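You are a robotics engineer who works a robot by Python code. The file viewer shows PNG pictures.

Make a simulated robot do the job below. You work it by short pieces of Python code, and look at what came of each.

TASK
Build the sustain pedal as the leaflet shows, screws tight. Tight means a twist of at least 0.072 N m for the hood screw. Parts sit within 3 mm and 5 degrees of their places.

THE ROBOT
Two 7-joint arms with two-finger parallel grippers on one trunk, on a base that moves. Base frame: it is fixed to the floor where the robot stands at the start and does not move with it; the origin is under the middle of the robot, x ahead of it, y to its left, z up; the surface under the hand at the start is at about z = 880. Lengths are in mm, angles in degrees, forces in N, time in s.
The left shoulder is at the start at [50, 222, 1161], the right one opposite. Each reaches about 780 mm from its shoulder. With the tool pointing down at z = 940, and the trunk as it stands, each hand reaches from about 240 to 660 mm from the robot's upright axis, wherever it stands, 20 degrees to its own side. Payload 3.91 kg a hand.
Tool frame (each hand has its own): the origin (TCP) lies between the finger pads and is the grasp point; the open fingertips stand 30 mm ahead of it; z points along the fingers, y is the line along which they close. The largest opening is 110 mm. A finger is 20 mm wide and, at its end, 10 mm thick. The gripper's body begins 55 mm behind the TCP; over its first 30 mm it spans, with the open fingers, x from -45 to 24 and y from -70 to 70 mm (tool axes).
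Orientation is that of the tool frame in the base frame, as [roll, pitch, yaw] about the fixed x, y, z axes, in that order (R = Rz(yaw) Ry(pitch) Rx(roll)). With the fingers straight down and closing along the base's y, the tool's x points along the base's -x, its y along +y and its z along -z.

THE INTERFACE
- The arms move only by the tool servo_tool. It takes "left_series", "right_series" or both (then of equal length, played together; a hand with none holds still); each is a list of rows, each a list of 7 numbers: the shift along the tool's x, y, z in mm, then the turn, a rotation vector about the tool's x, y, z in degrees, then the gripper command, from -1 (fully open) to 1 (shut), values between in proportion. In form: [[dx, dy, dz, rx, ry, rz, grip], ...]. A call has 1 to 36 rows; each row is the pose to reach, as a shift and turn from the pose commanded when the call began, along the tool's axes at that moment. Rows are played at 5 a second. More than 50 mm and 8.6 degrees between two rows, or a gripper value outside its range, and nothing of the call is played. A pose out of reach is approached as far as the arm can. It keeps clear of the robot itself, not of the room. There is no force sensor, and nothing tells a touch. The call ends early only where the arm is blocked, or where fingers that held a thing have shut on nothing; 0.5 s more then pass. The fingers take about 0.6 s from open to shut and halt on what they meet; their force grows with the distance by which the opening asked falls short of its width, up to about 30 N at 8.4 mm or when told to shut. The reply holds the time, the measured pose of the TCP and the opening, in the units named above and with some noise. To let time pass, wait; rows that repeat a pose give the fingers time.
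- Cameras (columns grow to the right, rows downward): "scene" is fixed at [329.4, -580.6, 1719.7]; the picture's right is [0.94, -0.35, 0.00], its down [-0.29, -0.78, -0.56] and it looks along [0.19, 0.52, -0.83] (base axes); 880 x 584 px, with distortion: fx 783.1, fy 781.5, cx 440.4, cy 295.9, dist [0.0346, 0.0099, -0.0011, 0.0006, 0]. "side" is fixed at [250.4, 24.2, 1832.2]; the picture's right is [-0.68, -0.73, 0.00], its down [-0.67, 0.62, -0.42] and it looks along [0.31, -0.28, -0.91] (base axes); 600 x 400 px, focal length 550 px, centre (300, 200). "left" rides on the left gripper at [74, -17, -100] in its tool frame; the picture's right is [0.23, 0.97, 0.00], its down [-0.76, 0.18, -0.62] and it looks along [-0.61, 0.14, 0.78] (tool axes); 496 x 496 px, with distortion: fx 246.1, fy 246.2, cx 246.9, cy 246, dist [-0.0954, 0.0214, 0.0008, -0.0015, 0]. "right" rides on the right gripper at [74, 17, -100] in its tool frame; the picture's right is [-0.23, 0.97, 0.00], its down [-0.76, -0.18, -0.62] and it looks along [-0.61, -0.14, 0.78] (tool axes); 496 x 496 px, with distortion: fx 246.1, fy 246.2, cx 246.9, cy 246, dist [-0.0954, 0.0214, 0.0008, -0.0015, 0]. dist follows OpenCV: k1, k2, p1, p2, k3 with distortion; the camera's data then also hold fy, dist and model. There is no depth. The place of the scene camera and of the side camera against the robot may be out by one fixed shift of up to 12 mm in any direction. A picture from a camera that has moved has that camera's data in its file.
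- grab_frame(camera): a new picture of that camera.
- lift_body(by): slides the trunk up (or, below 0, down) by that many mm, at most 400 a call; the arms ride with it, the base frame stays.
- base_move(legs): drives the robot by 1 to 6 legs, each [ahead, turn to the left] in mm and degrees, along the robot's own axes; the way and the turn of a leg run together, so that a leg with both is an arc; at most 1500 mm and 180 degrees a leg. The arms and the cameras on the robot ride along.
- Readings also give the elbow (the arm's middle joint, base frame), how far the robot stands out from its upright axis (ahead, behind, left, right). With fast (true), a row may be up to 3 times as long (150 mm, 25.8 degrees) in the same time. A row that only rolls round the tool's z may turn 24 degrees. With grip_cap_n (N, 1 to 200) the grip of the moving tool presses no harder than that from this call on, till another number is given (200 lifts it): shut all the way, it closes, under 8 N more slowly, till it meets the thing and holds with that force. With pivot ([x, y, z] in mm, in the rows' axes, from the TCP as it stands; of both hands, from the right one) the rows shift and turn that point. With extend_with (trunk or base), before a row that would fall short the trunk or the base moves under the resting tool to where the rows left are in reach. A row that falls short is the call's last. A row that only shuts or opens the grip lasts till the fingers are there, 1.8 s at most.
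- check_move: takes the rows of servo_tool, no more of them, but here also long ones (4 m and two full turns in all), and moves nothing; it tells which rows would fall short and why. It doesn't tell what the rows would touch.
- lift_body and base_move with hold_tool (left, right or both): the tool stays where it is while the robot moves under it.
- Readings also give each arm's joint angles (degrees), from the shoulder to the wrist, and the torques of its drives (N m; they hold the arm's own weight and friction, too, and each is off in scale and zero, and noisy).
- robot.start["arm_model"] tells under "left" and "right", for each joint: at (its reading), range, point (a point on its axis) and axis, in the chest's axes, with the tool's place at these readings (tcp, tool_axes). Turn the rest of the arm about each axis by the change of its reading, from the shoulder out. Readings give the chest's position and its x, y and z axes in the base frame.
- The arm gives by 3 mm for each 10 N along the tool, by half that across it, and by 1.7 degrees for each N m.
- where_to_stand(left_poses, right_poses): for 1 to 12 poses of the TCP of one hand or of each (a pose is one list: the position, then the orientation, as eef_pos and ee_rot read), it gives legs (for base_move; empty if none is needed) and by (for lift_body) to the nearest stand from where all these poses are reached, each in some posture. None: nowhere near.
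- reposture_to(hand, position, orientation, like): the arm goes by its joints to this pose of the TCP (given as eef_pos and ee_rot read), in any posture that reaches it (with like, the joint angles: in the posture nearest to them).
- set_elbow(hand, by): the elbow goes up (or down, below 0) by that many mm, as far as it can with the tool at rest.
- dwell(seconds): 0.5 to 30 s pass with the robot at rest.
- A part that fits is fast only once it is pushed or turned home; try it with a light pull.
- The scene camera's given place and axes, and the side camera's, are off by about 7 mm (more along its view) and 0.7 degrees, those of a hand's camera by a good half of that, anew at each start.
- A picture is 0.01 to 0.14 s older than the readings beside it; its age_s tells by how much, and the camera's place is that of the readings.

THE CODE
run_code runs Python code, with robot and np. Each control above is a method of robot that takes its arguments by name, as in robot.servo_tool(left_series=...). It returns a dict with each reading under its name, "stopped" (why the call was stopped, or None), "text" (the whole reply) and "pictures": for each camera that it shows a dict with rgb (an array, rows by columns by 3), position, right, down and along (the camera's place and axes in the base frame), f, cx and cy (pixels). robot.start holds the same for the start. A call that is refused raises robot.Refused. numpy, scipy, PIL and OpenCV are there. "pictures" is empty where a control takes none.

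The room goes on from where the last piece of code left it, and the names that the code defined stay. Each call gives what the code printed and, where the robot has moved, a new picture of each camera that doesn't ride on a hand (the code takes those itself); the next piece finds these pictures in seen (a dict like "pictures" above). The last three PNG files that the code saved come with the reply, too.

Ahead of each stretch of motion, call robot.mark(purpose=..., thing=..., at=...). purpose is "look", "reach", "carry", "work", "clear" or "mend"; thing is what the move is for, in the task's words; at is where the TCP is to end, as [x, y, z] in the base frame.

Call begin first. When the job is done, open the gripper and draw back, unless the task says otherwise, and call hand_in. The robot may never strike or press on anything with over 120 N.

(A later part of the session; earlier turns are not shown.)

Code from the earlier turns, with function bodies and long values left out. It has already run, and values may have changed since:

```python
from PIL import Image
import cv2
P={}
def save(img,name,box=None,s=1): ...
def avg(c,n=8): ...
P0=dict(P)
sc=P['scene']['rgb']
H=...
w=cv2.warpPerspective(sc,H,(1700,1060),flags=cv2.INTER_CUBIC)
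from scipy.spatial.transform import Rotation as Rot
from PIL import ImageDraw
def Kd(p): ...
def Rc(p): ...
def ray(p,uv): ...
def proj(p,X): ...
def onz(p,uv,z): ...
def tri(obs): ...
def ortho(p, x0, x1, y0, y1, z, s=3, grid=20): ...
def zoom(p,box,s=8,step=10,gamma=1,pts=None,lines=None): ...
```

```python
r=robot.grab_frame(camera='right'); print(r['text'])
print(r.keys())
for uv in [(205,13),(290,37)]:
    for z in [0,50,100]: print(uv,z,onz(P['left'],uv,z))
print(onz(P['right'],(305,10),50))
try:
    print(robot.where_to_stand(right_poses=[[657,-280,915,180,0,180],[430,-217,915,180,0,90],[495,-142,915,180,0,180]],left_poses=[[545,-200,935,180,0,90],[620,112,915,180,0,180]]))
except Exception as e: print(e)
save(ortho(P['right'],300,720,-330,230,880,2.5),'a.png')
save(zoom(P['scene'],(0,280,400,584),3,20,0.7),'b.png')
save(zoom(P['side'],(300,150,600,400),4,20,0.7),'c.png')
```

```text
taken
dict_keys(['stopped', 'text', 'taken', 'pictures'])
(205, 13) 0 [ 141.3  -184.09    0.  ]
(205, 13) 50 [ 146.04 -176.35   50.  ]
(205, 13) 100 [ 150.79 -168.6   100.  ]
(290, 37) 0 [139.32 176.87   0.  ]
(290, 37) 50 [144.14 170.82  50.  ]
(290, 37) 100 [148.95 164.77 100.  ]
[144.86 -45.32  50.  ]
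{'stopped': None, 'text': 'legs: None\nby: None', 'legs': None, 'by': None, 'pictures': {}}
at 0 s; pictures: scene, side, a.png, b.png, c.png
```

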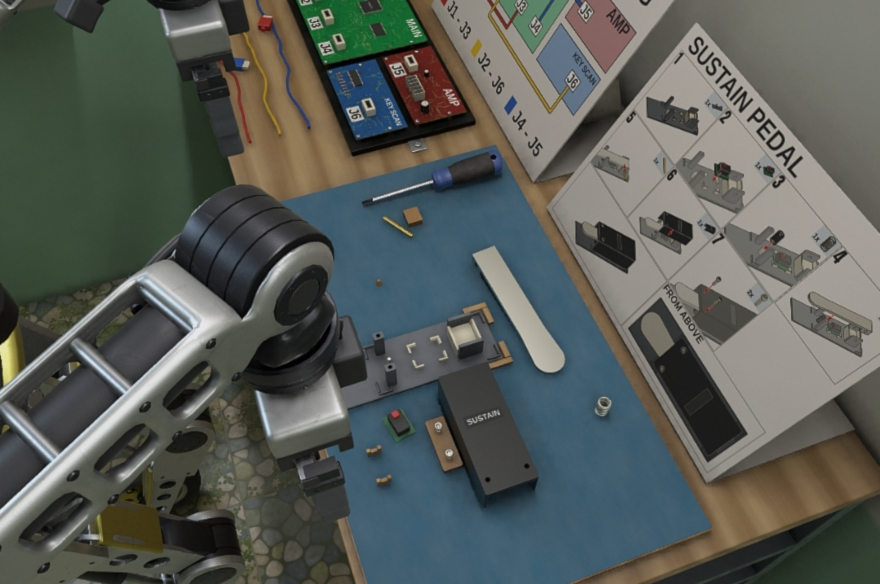

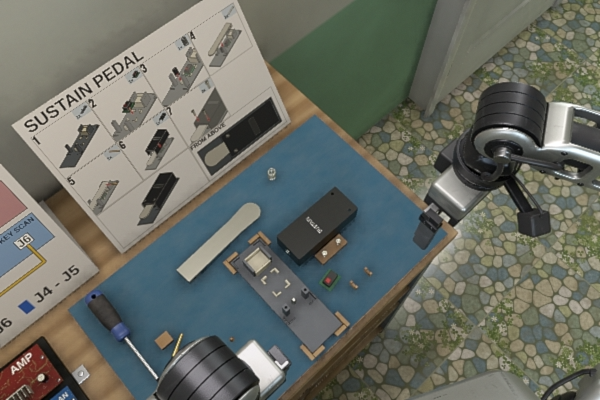

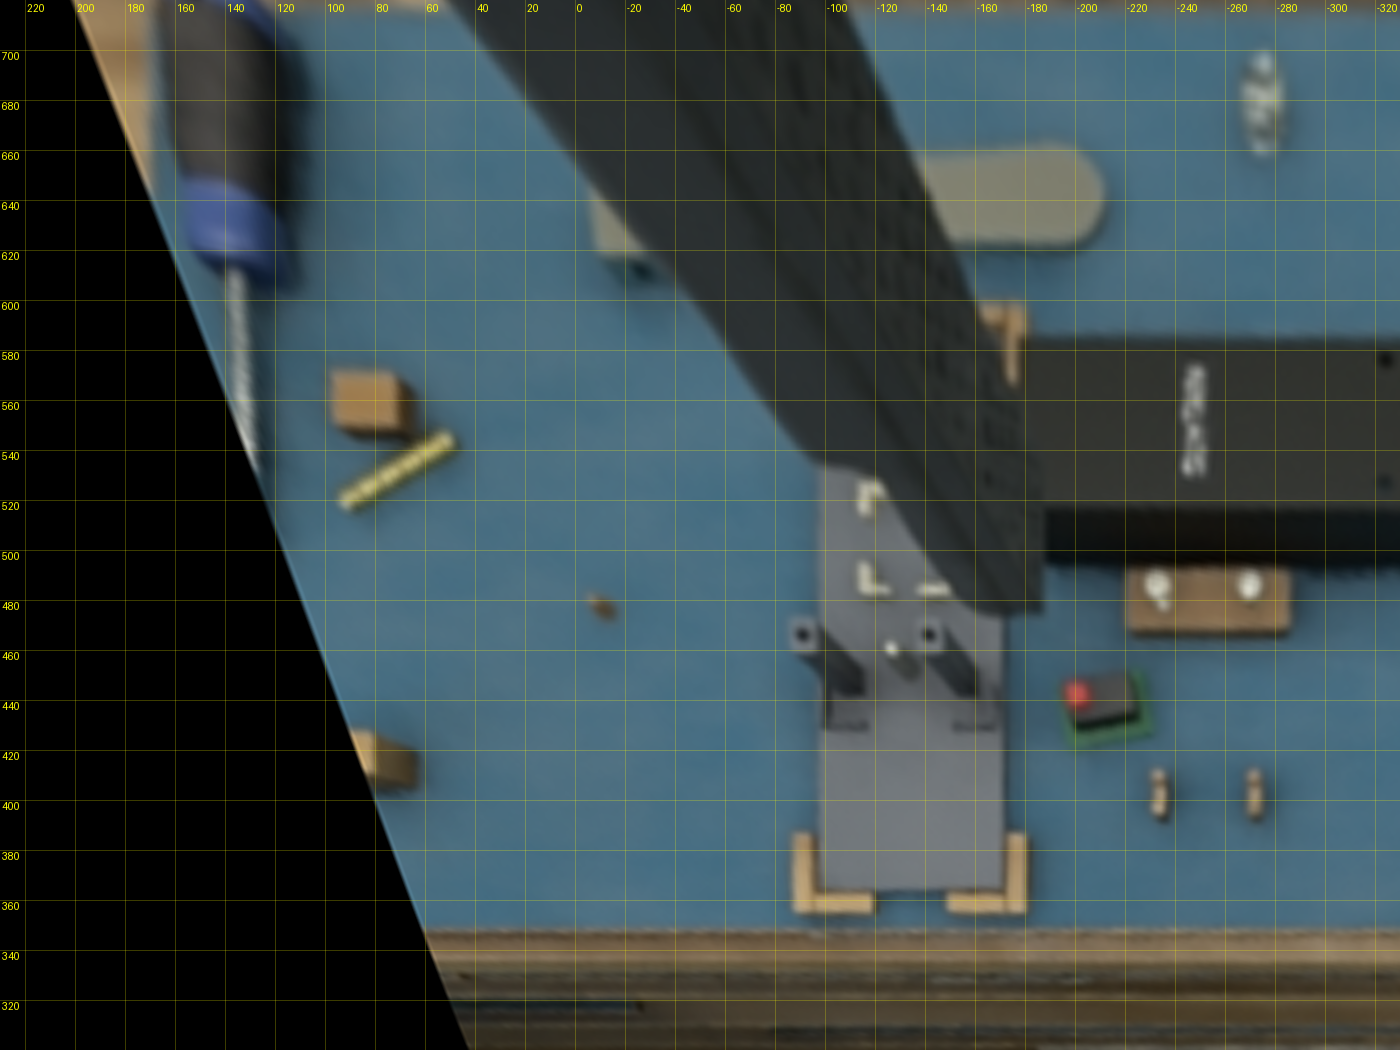

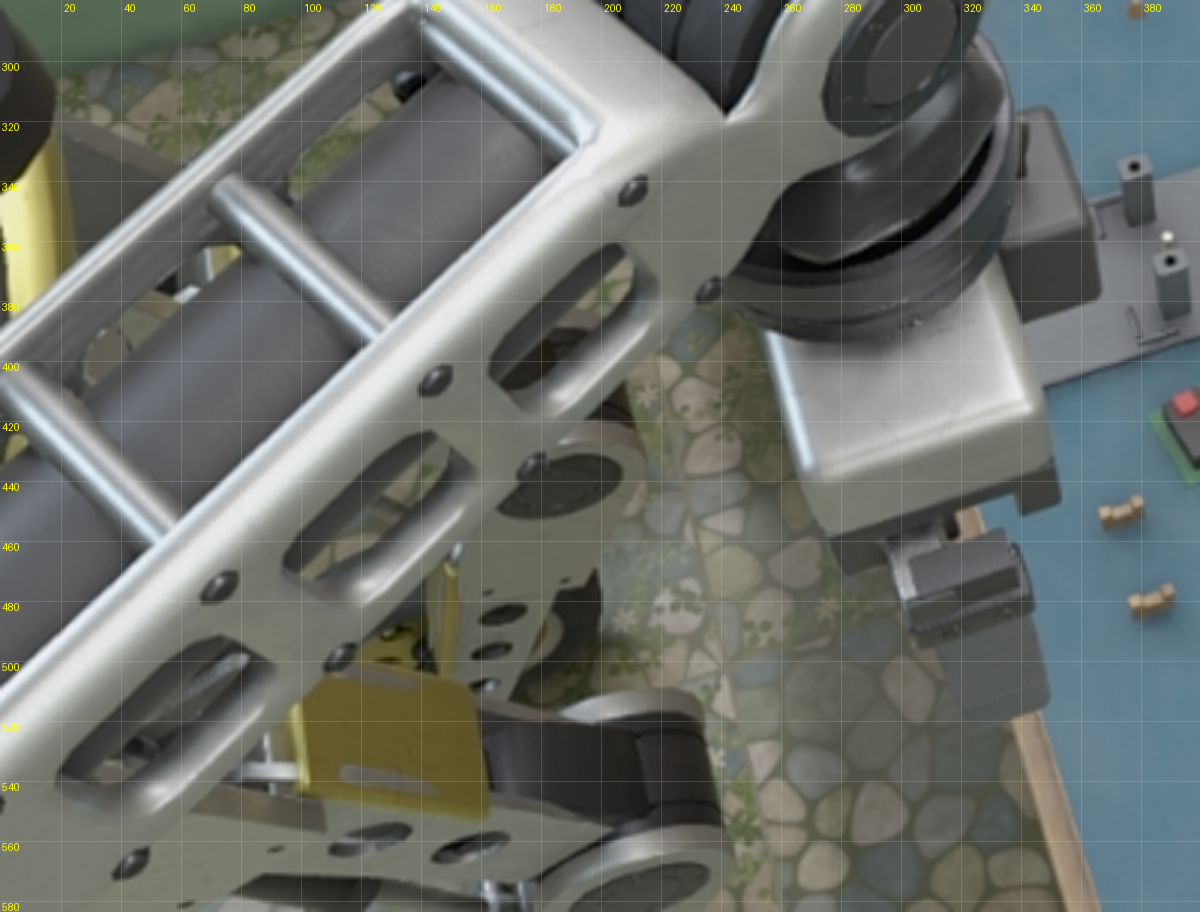

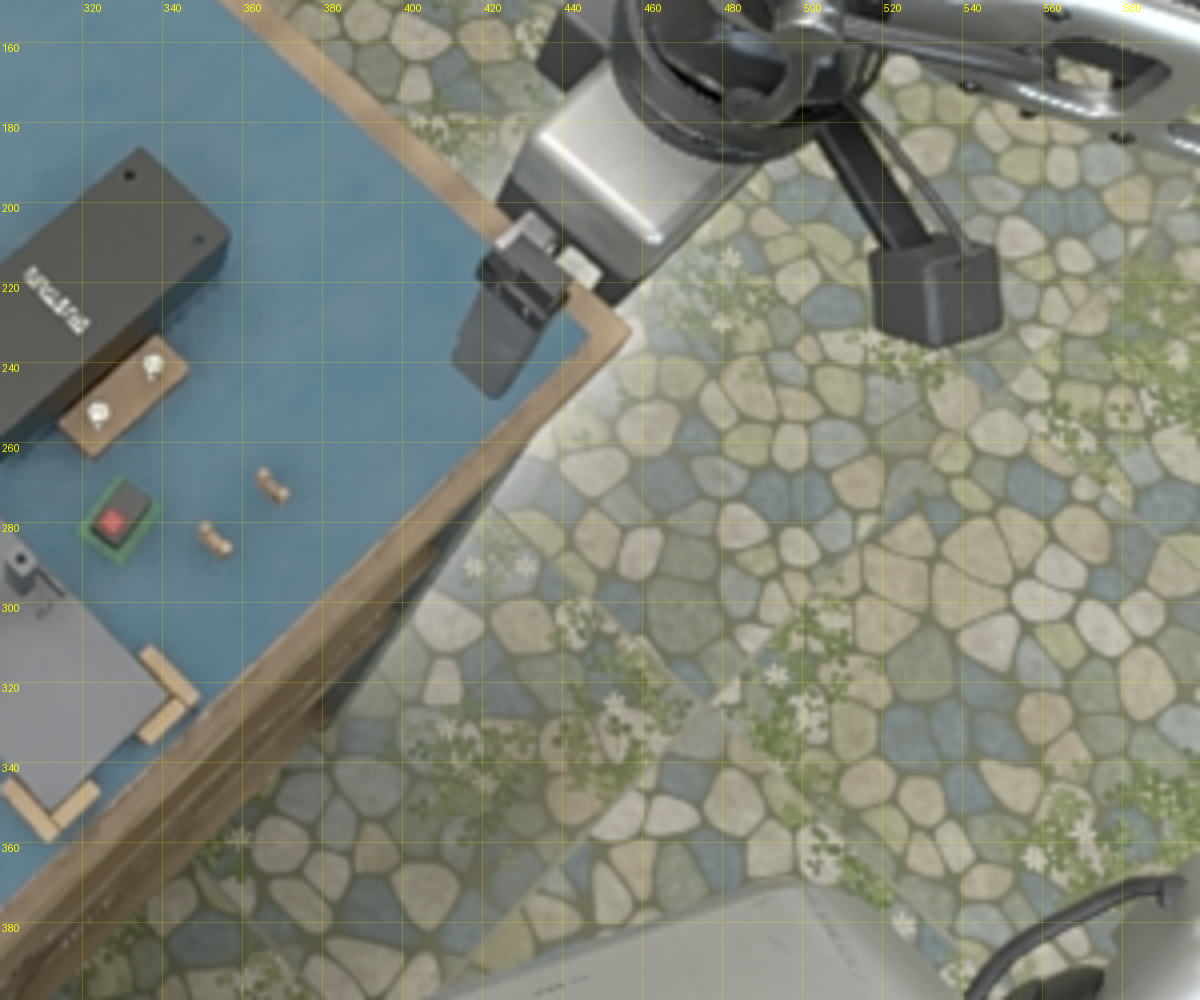

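```python
for c in ['left','right']:
    ps=[robot.grab_frame(camera=c)['pictures'][c] for i in range(12)]
    pos=np.array([p['position'] for p in ps]); print(c,pos.mean(0),pos.std(0))
    Rs=Rot.from_matrix([Rc(p) for p in ps]); print(np.degrees((Rs*Rs.mean().inv()).as_rotvec()).std(0))
    print(np.std([p['rgb'].astype(float) for p in ps],axis=0).mean())
    Rt=Rot.from_euler('xyz',robot.start[c+'_ee_rot'],degrees=True)
    print(Rt.inv().apply(pos.mean(0)-robot.start[c+'_eef_pos'])); print(np.array2string((Rt.inv()*Rs.mean()).as_matrix().T,precision=4))
r=robot.check_move(right_series=[[-323,44,290,0,0,0,-1]]); print(r['text'])
r=robot.check_move(left_series=[[-205,-236,270,0,0,0,-1]]); print(r['text'])
print(tri([(P['left'],(205,13)),(P['right'],(305,10))]))
print(tri([(P['left'],(205,13)),(P['scene'],(238,540))]))
```

```text
left [ 265.4   18.6 1308.8] [0. 0. 0.]
[0. 0. 0.]
3.8143990930496146
[  74.12  -17.9  -100.83]
[[ 0.2263  0.9741  0.0003]
 [-0.7625  0.1773 -0.6222]
 [-0.6061  0.1406  0.7829]]
right [ 260.8 -307.8 1303.4] [0. 0. 0.]
[0. 0. 0.]
3.2589213567315327
[ 72.65  16.07 -99.63]
[[-0.2239  0.9746 -0.0017]
 [-0.7632 -0.1764 -0.6216]
 [-0.6061 -0.1379  0.7833]]
right hand would fall short: row 1 (row 1: joint 1, 2 at its end (1 is at the shoulder); short by 127.0 mm and 0.0 degrees; no clear posture reaches the last pose from here; it does with the base 100.0 mm ahead and 0.0 to the left; it does with the tool turned by [0.0, -30.0, 0.0] degrees about the base axes; with extend_with the robot looks for a place from which the rows are in reach)
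left hand would fall short: row 1 (row 1: joint 2 at its end (1 is at the shoulder); short by 103.0 mm and 0.0 degrees; no clear posture reaches the last pose from here; it does with the base 200.0 mm ahead and 0.0 to the left; with extend_with the robot looks for a place from which the rows are in reach)
(array([ 179.14, -120.66,  409.64]), [array([ 0. , -0.4]), array([0. , 0.5])])
(array([ 170.95, -114.68,  456.51]), [array([ 0.2, -6.6]), array([ 8.4, -3.4])])
at 0 s; pictures: scene, side
```

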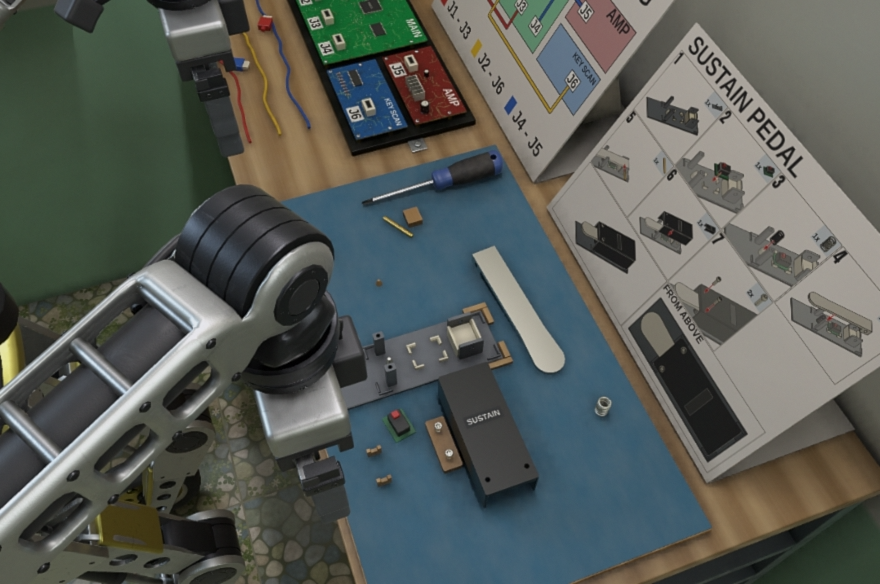

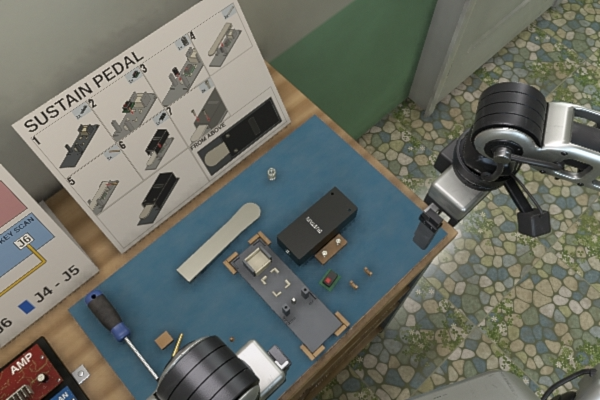

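```python
from scipy.optimize import least_squares
print(tri([(P['left'],(144,58)),(P['right'],(225,91))]))
AM=robot.start['arm_model']
def fk(h,q):
    m=AM[h]; R=np.eye(3); t=np.zeros(3); pts=[]
    for i in range(7):
        a=np.array(m['axis'][i]); a/=np.linalg.norm(a); p=np.array(m['point'][i])
        pts.append(R@p+t)
        Ri=Rot.from_rotvec(a*np.radians(q[i]-m['at'][i])).as_matrix()
        t=R@(p-Ri@p)+t; R=R@Ri
    return R@np.array(m['tcp'])+t, R@np.array(m['tool_axes']).T, np.array(pts)
def Rz(a): return Rot.from_euler('z',a,degrees=True).as_matrix()
def Ry(a): return Rot.from_euler('y',a,degrees=True).as_matrix()
def Rx(a): return Rot.from_euler('x',a,degrees=True).as_matrix()
def down(yaw): return Rz(yaw)@Rx(180)
def ik(h,p,R,stand,q0=None,w=0.02):
    C=np.array([stand[0],stand[1],stand[3] if len(stand)>3 else 1160.8]); Rs=Rz(stand[2])
    pl=Rs.T@(np.array(p)-C); Rl=Rs.T@R
    rg=np.array(AM[h]['range']); q0=np.array(AM[h]['at'] if q0 is None else q0,float)
    q0=np.clip(q0,rg[:,0]+3.1,rg[:,1]-3.1)
    def f(q):
        a,b,_=fk(h,q); return np.r_[a-pl,np.degrees(Rot.from_matrix(Rl.T@b).as_rotvec())*4,w*(q-q0)]
    s=least_squares(f,q0,bounds=(rg[:,0]+3,rg[:,1]-3))
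    return s.x,np.linalg.norm(s.fun[:6]),Rs@fk(h,s.x)[2][3]+C
for st in [(69,-8.5,-14),(72,-10,-16)]:
  print(st)
  q=None
  for n,p,R in [('sw',[433,-212,918],down(96)),('swp',[497,-137,922],down(180)),('spr',[658,-275,925],Ry(-10)@down(180)),('spr2',[658,-275,925],Ry(-10)@down(0)),('sprp',[443,-137,928],down(90)),('hood',[523,-265,930],down(90)),('hoodp',[500,-137,935],down(0)),('drv',[443,-113,1120],down(30))]:
    q,e,el=ik('right',p,R,st,q); print(n,q.round(),round(e,1),el.round())
  q=None
  for n,p,R in [('lev',[622,-105,918],down(272)),('levp',[480,-137,940],down(180)),('pin',[540,42,912],down(301)),('pinp',[548,-210,935],down(270)),('sd',[615,116,915],down(180))]:
    q,e,el=ik('left',p,R,st,q); print(n,q.round(),round(e,1),el.round())
save(zoom(P['left'],(0,30,300,180),5,20,0.6),'a.png')
save(zoom(P['scene'],(340,140,520,260),8,10,0.8),'b.png')
save(zoom(P['scene'],(350,290,530,450),8,10,0.7),'c.png')
```

```text
(array([ 354.9 , -431.65,  -13.9 ]), [array([-0. ,  0.7]), array([-0.1, -0.6])])
(69, -8.5, -14)
sw [-63. 144.  50. 117. -80.  55. -40.] 41.4 [ 246. -449. 1263.]
swp [ -63.  144.   54.  115.  -78.   49. -124.] 113.4 [ 246. -448. 1264.]
spr [ -63.  144.   46.   92.  -75.   40. -147.] 130.5 [ 246. -450. 1262.]
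spr2 [-63. 144.  46.  92. -75.  40.  32.] 130.5 [ 246. -450. 1262.]
sprp [-63. 144.  56. 121. -80.  53. -27.] 87.3 [ 246. -448. 1265.]
hood [-63. 144.  49. 100. -72.  55. -52.] 59.3 [ 246. -449. 1262.]
hoodp [-63. 144.  56. 114. -77.  51.  56.] 110.5 [ 246. -448. 1265.]
drv [-63. 144.  87. 113. -66.  81.  33.] 76.9 [ 244. -445. 1274.]
lev [ 88.   6. -99.  52. -86.  82. -28.] 0.0 [ 463.  132. 1148.]
levp [ 92.   9. -98.  86. -88.  83. -89.] 0.0 [ 466.  149. 1166.]
pin [  89.   40. -100.  101.  -93.   80.   16.] 0.0 [ 446.  310. 1155.]
pinp [ 88. -10. -95.  46. -88.  85. -19.] 0.0 [ 434.   54. 1149.]
sd [  89.   46.  -98.   86.  -90.   81. -125.] 0.0 [ 434.  336. 1153.]
(72, -10, -16)
sw [-63. 144.  51. 118. -80.  54. -40.] 51.2 [ 234. -456. 1263.]
swp [ -63.  144.   55.  116.  -79.   49. -124.] 123.9 [ 234. -456. 1264.]
spr [ -63.  144.   48.   94.  -76.   39. -147.] 142.1 [ 233. -457. 1262.]
spr2 [-63. 144.  48.  94. -76.  39.  33.] 142.1 [ 233. -457. 1262.]
sprp [-63. 144.  56. 122. -80.  52. -28.] 97.2 [ 234. -456. 1265.]
hood [-63. 144.  50. 102. -72.  54. -52.] 70.1 [ 234. -457. 1263.]
hoodp [-63. 144.  57. 115. -78.  50.  55.] 121.1 [ 234. -455. 1265.]
drv [-63. 144.  87. 114. -66.  79.  32.] 86.7 [ 232. -452. 1275.]
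lev [ 88.  10. -99.  57. -86.  82. -25.] 0.0 [ 475.  140. 1149.]
levp [ 92.  12. -98.  90. -88.  83. -87.] 0.0 [ 477.  149. 1166.]
pin [  89.   44. -100.  104.  -93.   80.   17.] 0.0 [ 453.  312. 1153.]
pinp [ 88.  -6. -95.  52. -89.  85. -16.] 0.0 [ 450.   60. 1149.]
sd [  88.   50.  -98.   90.  -91.   81. -124.] 0.0 [ 439.  340. 1153.]
at 0 s; pictures: a.png, b.png, c.png
```

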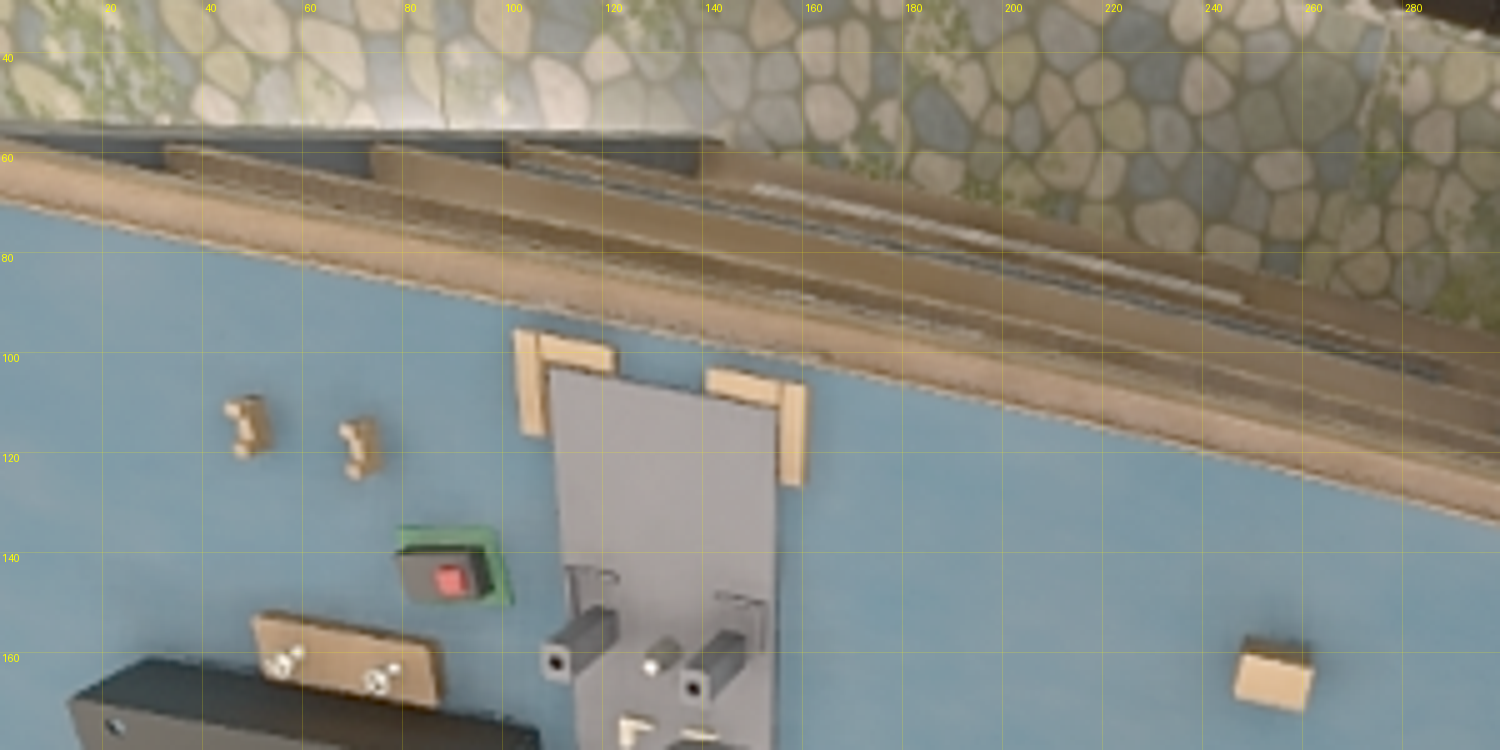

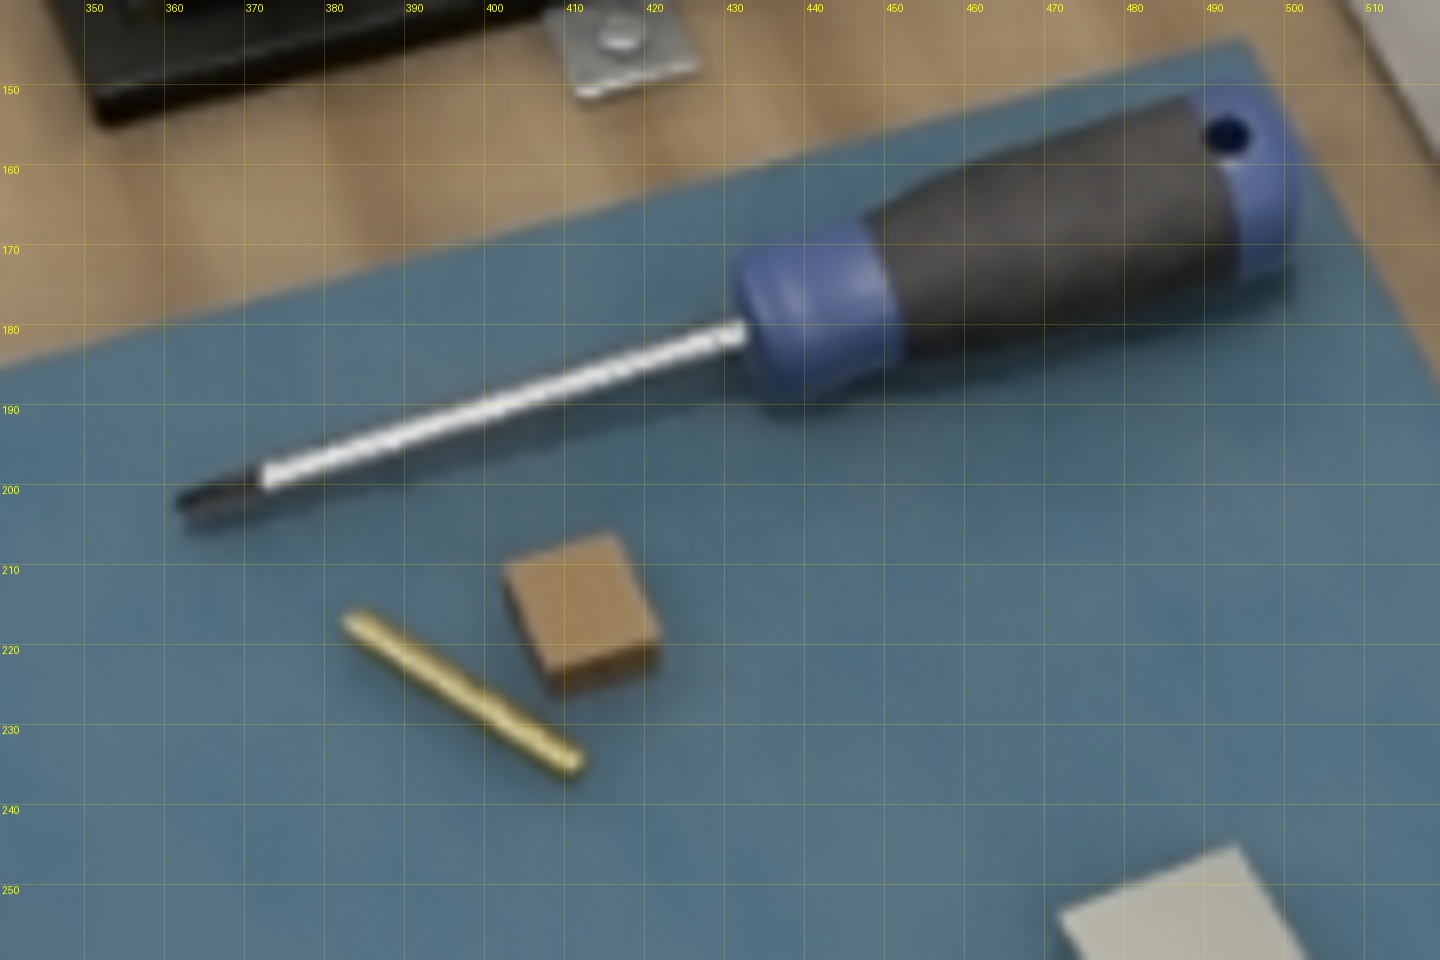

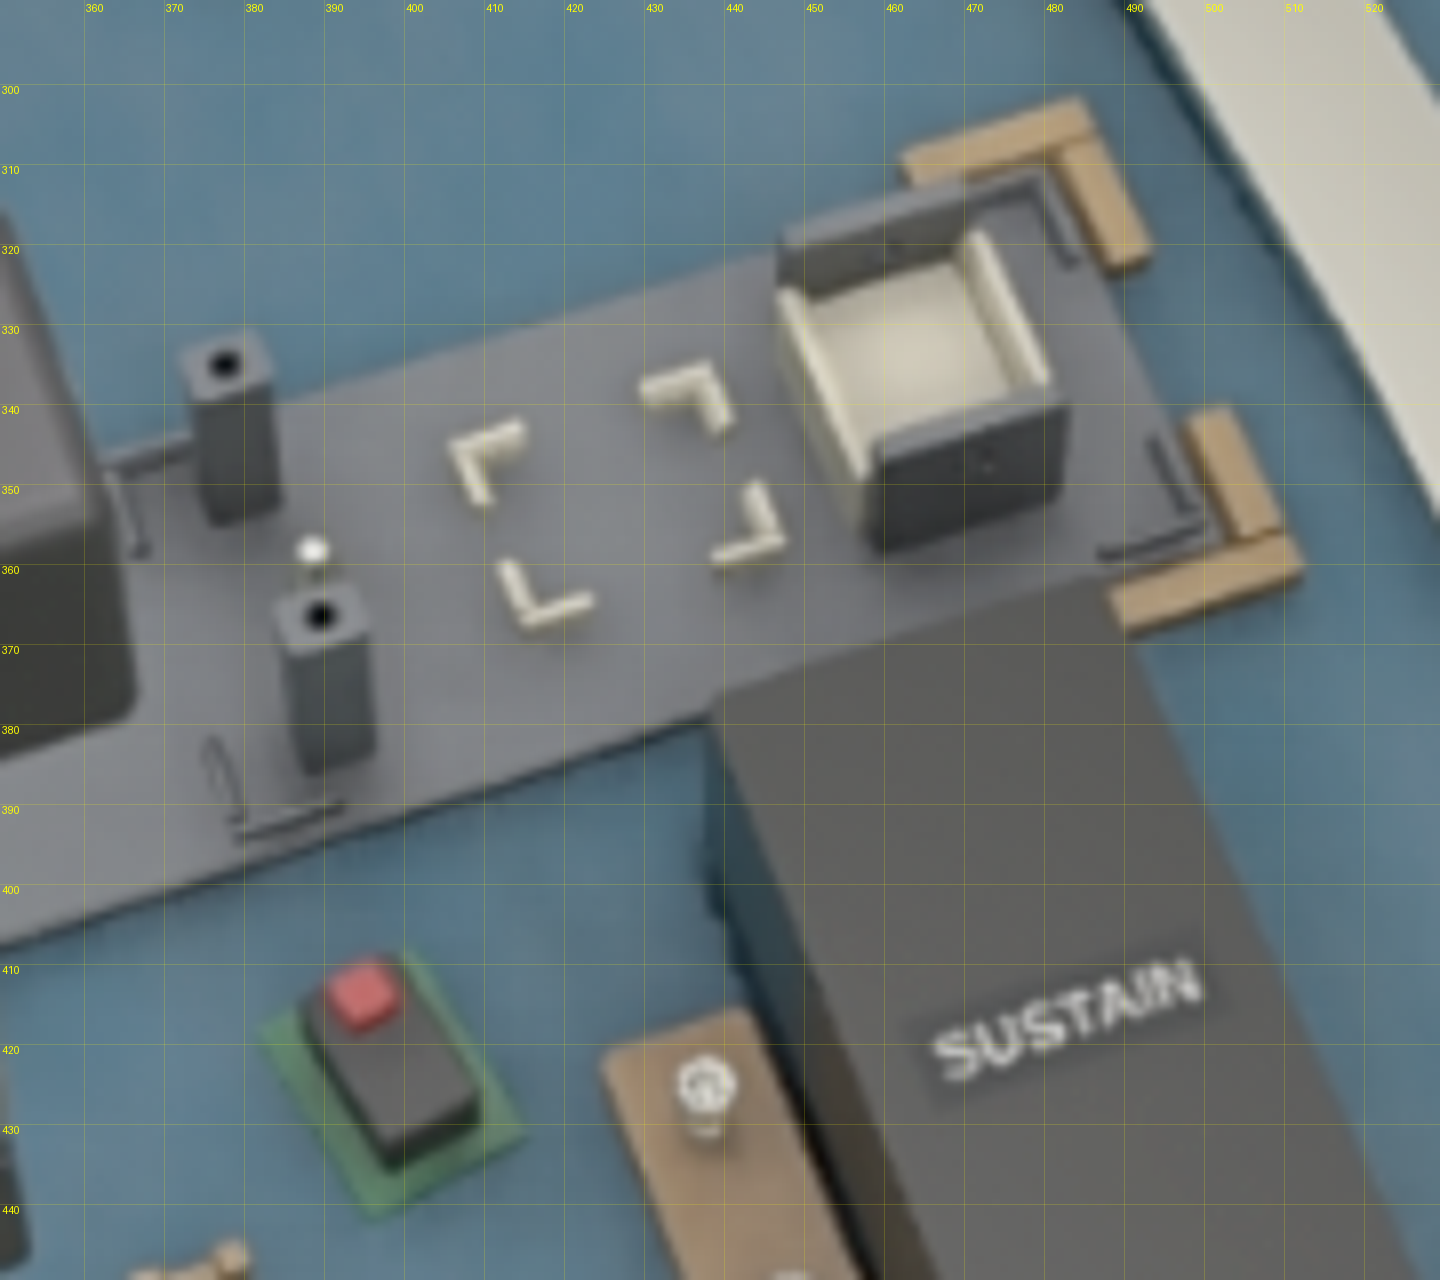

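```python
S=dict(robot.start); LOG=[]
def upd(r,show=True):
    for k,v in r.items():
        if k not in('pictures',): S[k]=v
    LOG.append({k:v for k,v in r.items() if k!='pictures'})
    if r.get('stopped'): print('STOPPED',r['stopped'])
    return r
def show(h):
    print(h,'t',S['t'],'pos',S[h+'_eef_pos'],'rot',S[h+'_ee_rot'],'w',S[h+'_width'],'\n  q',S[h+'_joint angles'],'tq',S[h+'_joint torques'],'chest',S['chest position'])
def meas(h): return np.array(S[h+'_eef_pos'],float),Rot.from_euler('xyz',S[h+'_ee_rot'],degrees=True).as_matrix()
V={}
def view(name,c,n=6):
    p=avg(c,n); p['cam']=c
    if c in('left','right'): p['tool']=meas(c); p['w']=S[c+'_width']; p['cmd']=CMD.get(c)
    V[name]=p; return p
CMD={}
for c in P0:
    V[c+'0']=dict(P0[c],cam=c)
    if c in('left','right'): V[c+'0']['tool']=meas(c); V[c+'0']['w']=110.1
robot.mark(purpose='reach',thing='switch',at=[433,-212,918])
r=upd(robot.base_move(legs=[[72,-14]])); print(r['text'])
view('left1','left');view('right1','right')
for n in ['left1','right1']:
    p,R=V[n]['tool']; print(R.T@(V[n]['position']-p))
save(V['left1']['rgb'],'a.png',None,2)
```

```text
STOPPED stopped in leg 1: the robot was blocked (the scanner: something stands in the base's way); the commanded pose is now the measured one
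t: 3.7
left_eef_pos: [384.3, -15.9, 1207.8]
left_ee_rot: [179.9, 0.0, 171.7]
left_width: 110.1
left_joint angles: [116.3, 19.5, -74.2, 97.2, -60.7, 109.3, -93.7]
left_joint torques: [9.02, -0.53, 5.23, -2.67, 0.17, 0.07, 0.0]
left_elbow: [389.2, 252.5, 1291.4]
right_eef_pos: [325.6, -372.9, 1204.5]
right_ee_rot: [180.0, 0.1, 171.5]
right_width: 110.1
right_joint angles: [-3.4, 127.6, 26.8, 106.8, -47.6, 96.5, -150.3]
right_joint torques: [4.61, 4.71, 3.6, -3.16, 0.05, -0.01, 0.0]
right_elbow: [56.6, -463.4, 1347.2]
trunk travel left (down, up): [-403.0, 79.0]
robot x, y, heading: [42.4, -1.0, -8.2]
stands out: [386.0, 293.0, 365.0, 527.0]
chest position: [43.8, -2.7, 1161.4]
chest axes: [[0.9893, -0.146, 0.0], [0.146, 0.9893, 0.0], [0.0, 0.0, 1.0]]
stopped in leg 1: the robot was blocked (the scanner: something stands in the base's way); the commanded pose is now the measured one
[  74.53  -17.47 -101.33]
[  71.39   18.12 -100.02]
at 4 s; pictures: scene, side, a.png
```

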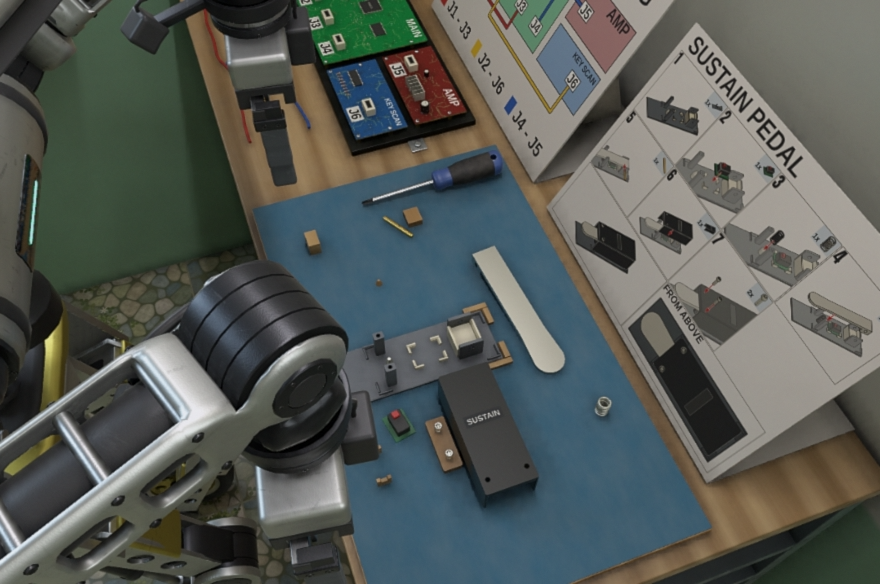

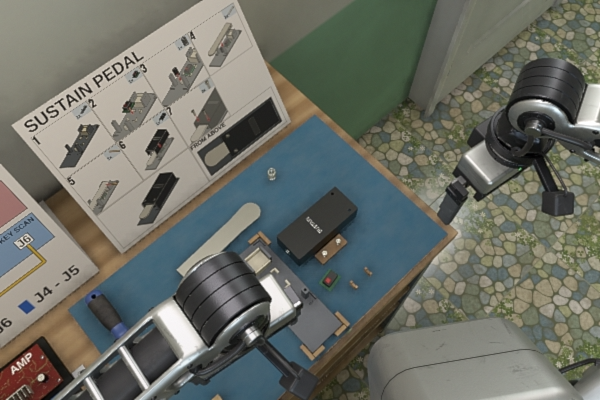

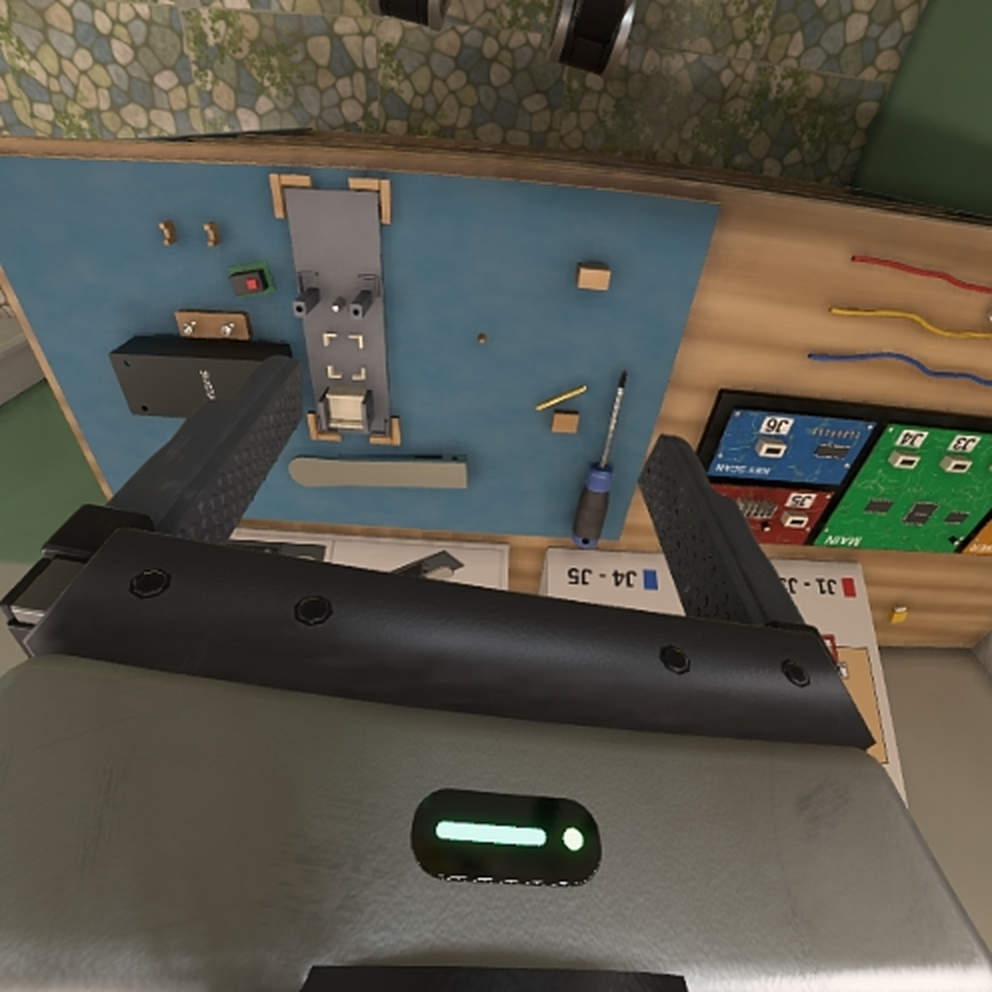

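```python
def T(p): 
    M=np.eye(4); M[:3,:3]=Rc(p); M[:3,3]=p['position']; return M
a=np.linalg.inv(T(V['left0']))@T(V['right0']); b=np.linalg.inv(T(V['left1']))@T(V['right1'])
print(a[:3,3],b[:3,3],np.degrees(Rot.from_matrix(a[:3,:3].T@b[:3,:3]).as_rotvec()))
for c in['left','right']:
    d=T(V[c+'1'])@np.linalg.inv(T(V[c+'0'])); print(d[:3,3],np.degrees(Rot.from_matrix(d[:3,:3]).as_rotvec()))
st=(43.8,-2.7,-8.35)
q=[89,40,-100,100,-90,80,-40]
for n,p,R in [('sw',[433,-212,1030],down(96)),('sw',[433,-212,918],down(96)),('swp',[497,-137,922],down(180)),('spr',[658,-275,925],Ry(-10)@down(180)),('spr2',[658,-275,925],Ry(-10)@down(90)),('sprp',[443,-137,928],down(90)),('hood',[523,-265,930],down(90)),('hoodp',[500,-137,935],down(0)),('drv',[443,-113,1120],down(30)),('pin',[540,42,912],down(121))]:
    q,e,el=ik('right',p,R,st,q); print(n,q.round(),round(e,1),el.round())
q=None
for n,p,R in [('lev',[622,-105,918],down(272)),('lev',[622,-75,918],down(272)),('levp',[500,-137,940],down(180)),('pin',[540,42,912],down(301)),('pinp',[548,-210,935],down(270)),('pinp',[540,-210,935],Ry(-15)@down(270)),('pinp',[540,-210,935],Rx(-12)@down(270)),('sd',[615,116,915],down(180))]:
    q,e,el=ik('left',p,R,st,q); print(n,q.round(),round(e,1),el.round())
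```

```text
[-316.89  -64.75  -44.46] [-316.55  -63.12  -44.01] [-0.07 -0.13  0.01]
[44.12 -2.77  0.01] [-0.01 -0.06 -8.36]
[46.79 -4.69 -0.13] [-0.13 -0.1  -8.45]
sw [102.  42. -93. 108. -80.  92. -38.] 0.0 [ 263. -445. 1207.]
sw [  90.   41. -100.  108.  -93.   80.  -37.] 0.0 [ 269. -444. 1158.]
swp [  89.   23.  -98.   88.  -90.   81. -123.] 0.0 [ 326. -366. 1155.]
spr [  87.   14.  -96.   37.  -89.   74. -165.] 0.0 [ 343. -327. 1143.]
spr2 [ 87.  14. -96.  37. -89.  74. -75.] 0.0 [ 343. -326. 1143.]
sprp [  91.   28. -100.  103.  -91.   81.  -23.] 0.0 [ 312. -390. 1163.]
hood [ 91.  36. -99.  83. -88.  82. -52.] 0.0 [ 286. -425. 1161.]
hoodp [ 92.  22. -99.  88. -88.  82.  57.] 0.0 [ 327. -364. 1166.]
drv [108.  23. -85.  95. -72. 101.  36.] 0.0 [ 312. -363. 1251.]
pin [ 86. -15. -98.  47. -87.  82. -68.] 0.0 [ 354. -175. 1140.]
lev [ 85. -20. -99.   8. -84.  84. -51.] 2.6 [ 377.   52. 1134.]
lev [ 87.  -6. -99.  31. -84.  83. -42.] 0.0 [ 408.  116. 1142.]
levp [  91.   -2.  -97.   67.  -87.   84. -103.] 0.0 [ 415.  137. 1161.]
pin [  90.   29. -101.   87.  -90.   79.    8.] 0.0 [ 411.  295. 1157.]
pinp [ 86. -20. -90.  32. -94.  84. -29.] 18.3 [ 377.   51. 1140.]
pinp [  87.  -19.  -96.   44. -103.   80.  -17.] 0.0 [ 380.   55. 1145.]
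pinp [ 84. -14. -86.  40. -93.  78. -28.] 0.0 [ 390.   76. 1130.]
sd [  85.   32.  -92.   70.  -93.   84. -133.] 0.0 [ 405.  312. 1136.]
at 4 s; pictures: none, as the robot has not moved
```

```python
def blob(p,uv,sign,r=3,it=4,ch=None):
    g=p['rgb'].astype(float); g=g.mean(2) if ch is None else g@np.array(ch,float)
    g=g*sign; u,v=uv
    o=np.arange(-r,r+.01,.25); X,Y=np.meshgrid(o,o); m=X**2+Y**2<=r*r
    for i in range(it):
        a=cv2.remap(g.astype(np.float32),(X+u).astype(np.float32),(Y+v).astype(np.float32),cv2.INTER_CUBIC)
        th=.5*(a[m].max()+np.percentile(a[m],30)); w=np.clip(a-th,0,None)*m
        u+=(w*X).sum()/w.sum(); v+=(w*Y).sum()/w.sum()
    return np.array([u,v])
def o2p(n,px,py): return proj(V[n],[720-py/2.5,230-px/2.5,880])
raw={'scene0':dict(pL=(777,720),pR=(897,720),peg=(868,714),s1=(1129,651),s2=(1219,651),red=(1052,755),sdh=(198,90)),
'side0':dict(pL=(860,709),pR=(975,709),peg=(908,707),s1=(1157,643),s2=(1244,643),red=(1080,746),sdh=(269,95)),
'left0':dict(pL=(919,637),pR=(1044,637),peg=(957,650),s1=(1215,585),s2=(1305,585),red=(1132,693)),
'right0':dict(pL=(803,635),pR=(929,635),peg=(891,649),s1=(1157,583),s2=(1250,584),red=(1077,693))}
sg=dict(pL=(-1,2.5,None),pR=(-1,2.5,None),peg=(1,3,None),s1=(1,4.5,[0,0,1]),s2=(1,4.5,[0,0,1]),red=(1,6,[1,-.5,-.5]),sdh=(-1,4,None))
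OBS={}
for n in raw:
    for k,q in raw[n].items():
        OBS[n,k]=blob(V[n],o2p(n,*q),sg[k][0],sg[k][1],ch=sg[k][2])
man={'scene0':dict(j1=(778,361),j2=(1008,362),pinA=(328,557),pinB=(441,491),b1=(355,458),tip=(241,605),m1=(143,60)),
'side0':dict(j1=(788,362),j2=(1014,361),j3=(788,951),j4=(1014,951),pinB=(456,490),b1=(383,459),m1=(155,69)),
'left0':dict(j1=(825,310),j3=(826,912),j4=(1057,911),pinA=(374,511),pinB=(486,442),b1=(408,406),b2=(408,756),tip=(291,558),m2=(180,930)),
'right0':dict(j2=(1027,303),j3=(793,912),j4=(1027,912),pinA=(339,506),pinB=(452,437),b1=(364,398))}
for n in man:
    for k,q in man[n].items(): OBS[n,k]=o2p(n,*q)
PT={}
for k in set(k for n,k in OBS):
    o=[(V[n],OBS[n,kk]) for n,kk in OBS if kk==k and n in('left0','right0')]
    if len(o)==2: PT[k]=tri(o)[0]
for n in['left1','right1']:
    for k in sg:
        if k in PT: OBS[n,k]=blob(V[n],proj(V[n],PT[k]),sg[k][0],sg[k][1],ch=sg[k][2])
print(PT)
save(zoom(V['left1'],(50,70,330,290),5,20,0.8,pts=[v for (n,k),v in OBS.items() if n=='left1']),'a.png')
save(zoom(V['right1'],(270,70,496,290),5,20,0.8,pts=[v for (n,k),v in OBS.items() if n=='right1']),'b.png')
q0=np.array(S['right_joint angles']);q1=np.array([102,42,-93,108,-80,92,-38])
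for s in np.linspace(0,1,6):
    a,b,c=fk('right',q0+(q1-q0)*s); print(Rz(st[2])@a+[43.8,-2.7,1161],b[:,2])
```

```text
{'pinB': array([533.26,  34.94, 896.57]), 'j4': array([ 352.13, -185.32,  895.11]), 'j3': array([351.63, -95.8 , 896.53]), 's2': array([ 472.25, -272.02,  903.97]), 'b1': array([544.65,  64.49, 900.92]), 'peg': array([ 445.54, -140.1 ,  912.29]), 'pinA': array([506.51,  77.99, 896.95]), 'red': array([ 430.94, -207.65,  906.71]), 'pR': array([ 440.77, -162.12,  932.62]), 's1': array([ 471.32, -237.24,  904.22]), 'pL': array([ 440.46, -118.19,  933.11])}
[ 326.96 -372.15 1204.73] [ 0. -0. -1.]
[ 305.07 -440.07 1157.85] [ 0.08  0.21 -0.97]
[ 325.09 -431.46 1089.11] [ 0.07  0.4  -0.91]
[ 373.16 -360.94 1044.96] [-0.03  0.47 -0.88]
[ 411.55 -270.96 1032.  ] [-0.09  0.33 -0.94]
[ 432.4  -213.14 1032.44] [ 0.  0. -1.]
at 4 s; pictures: a.png, b.png
```

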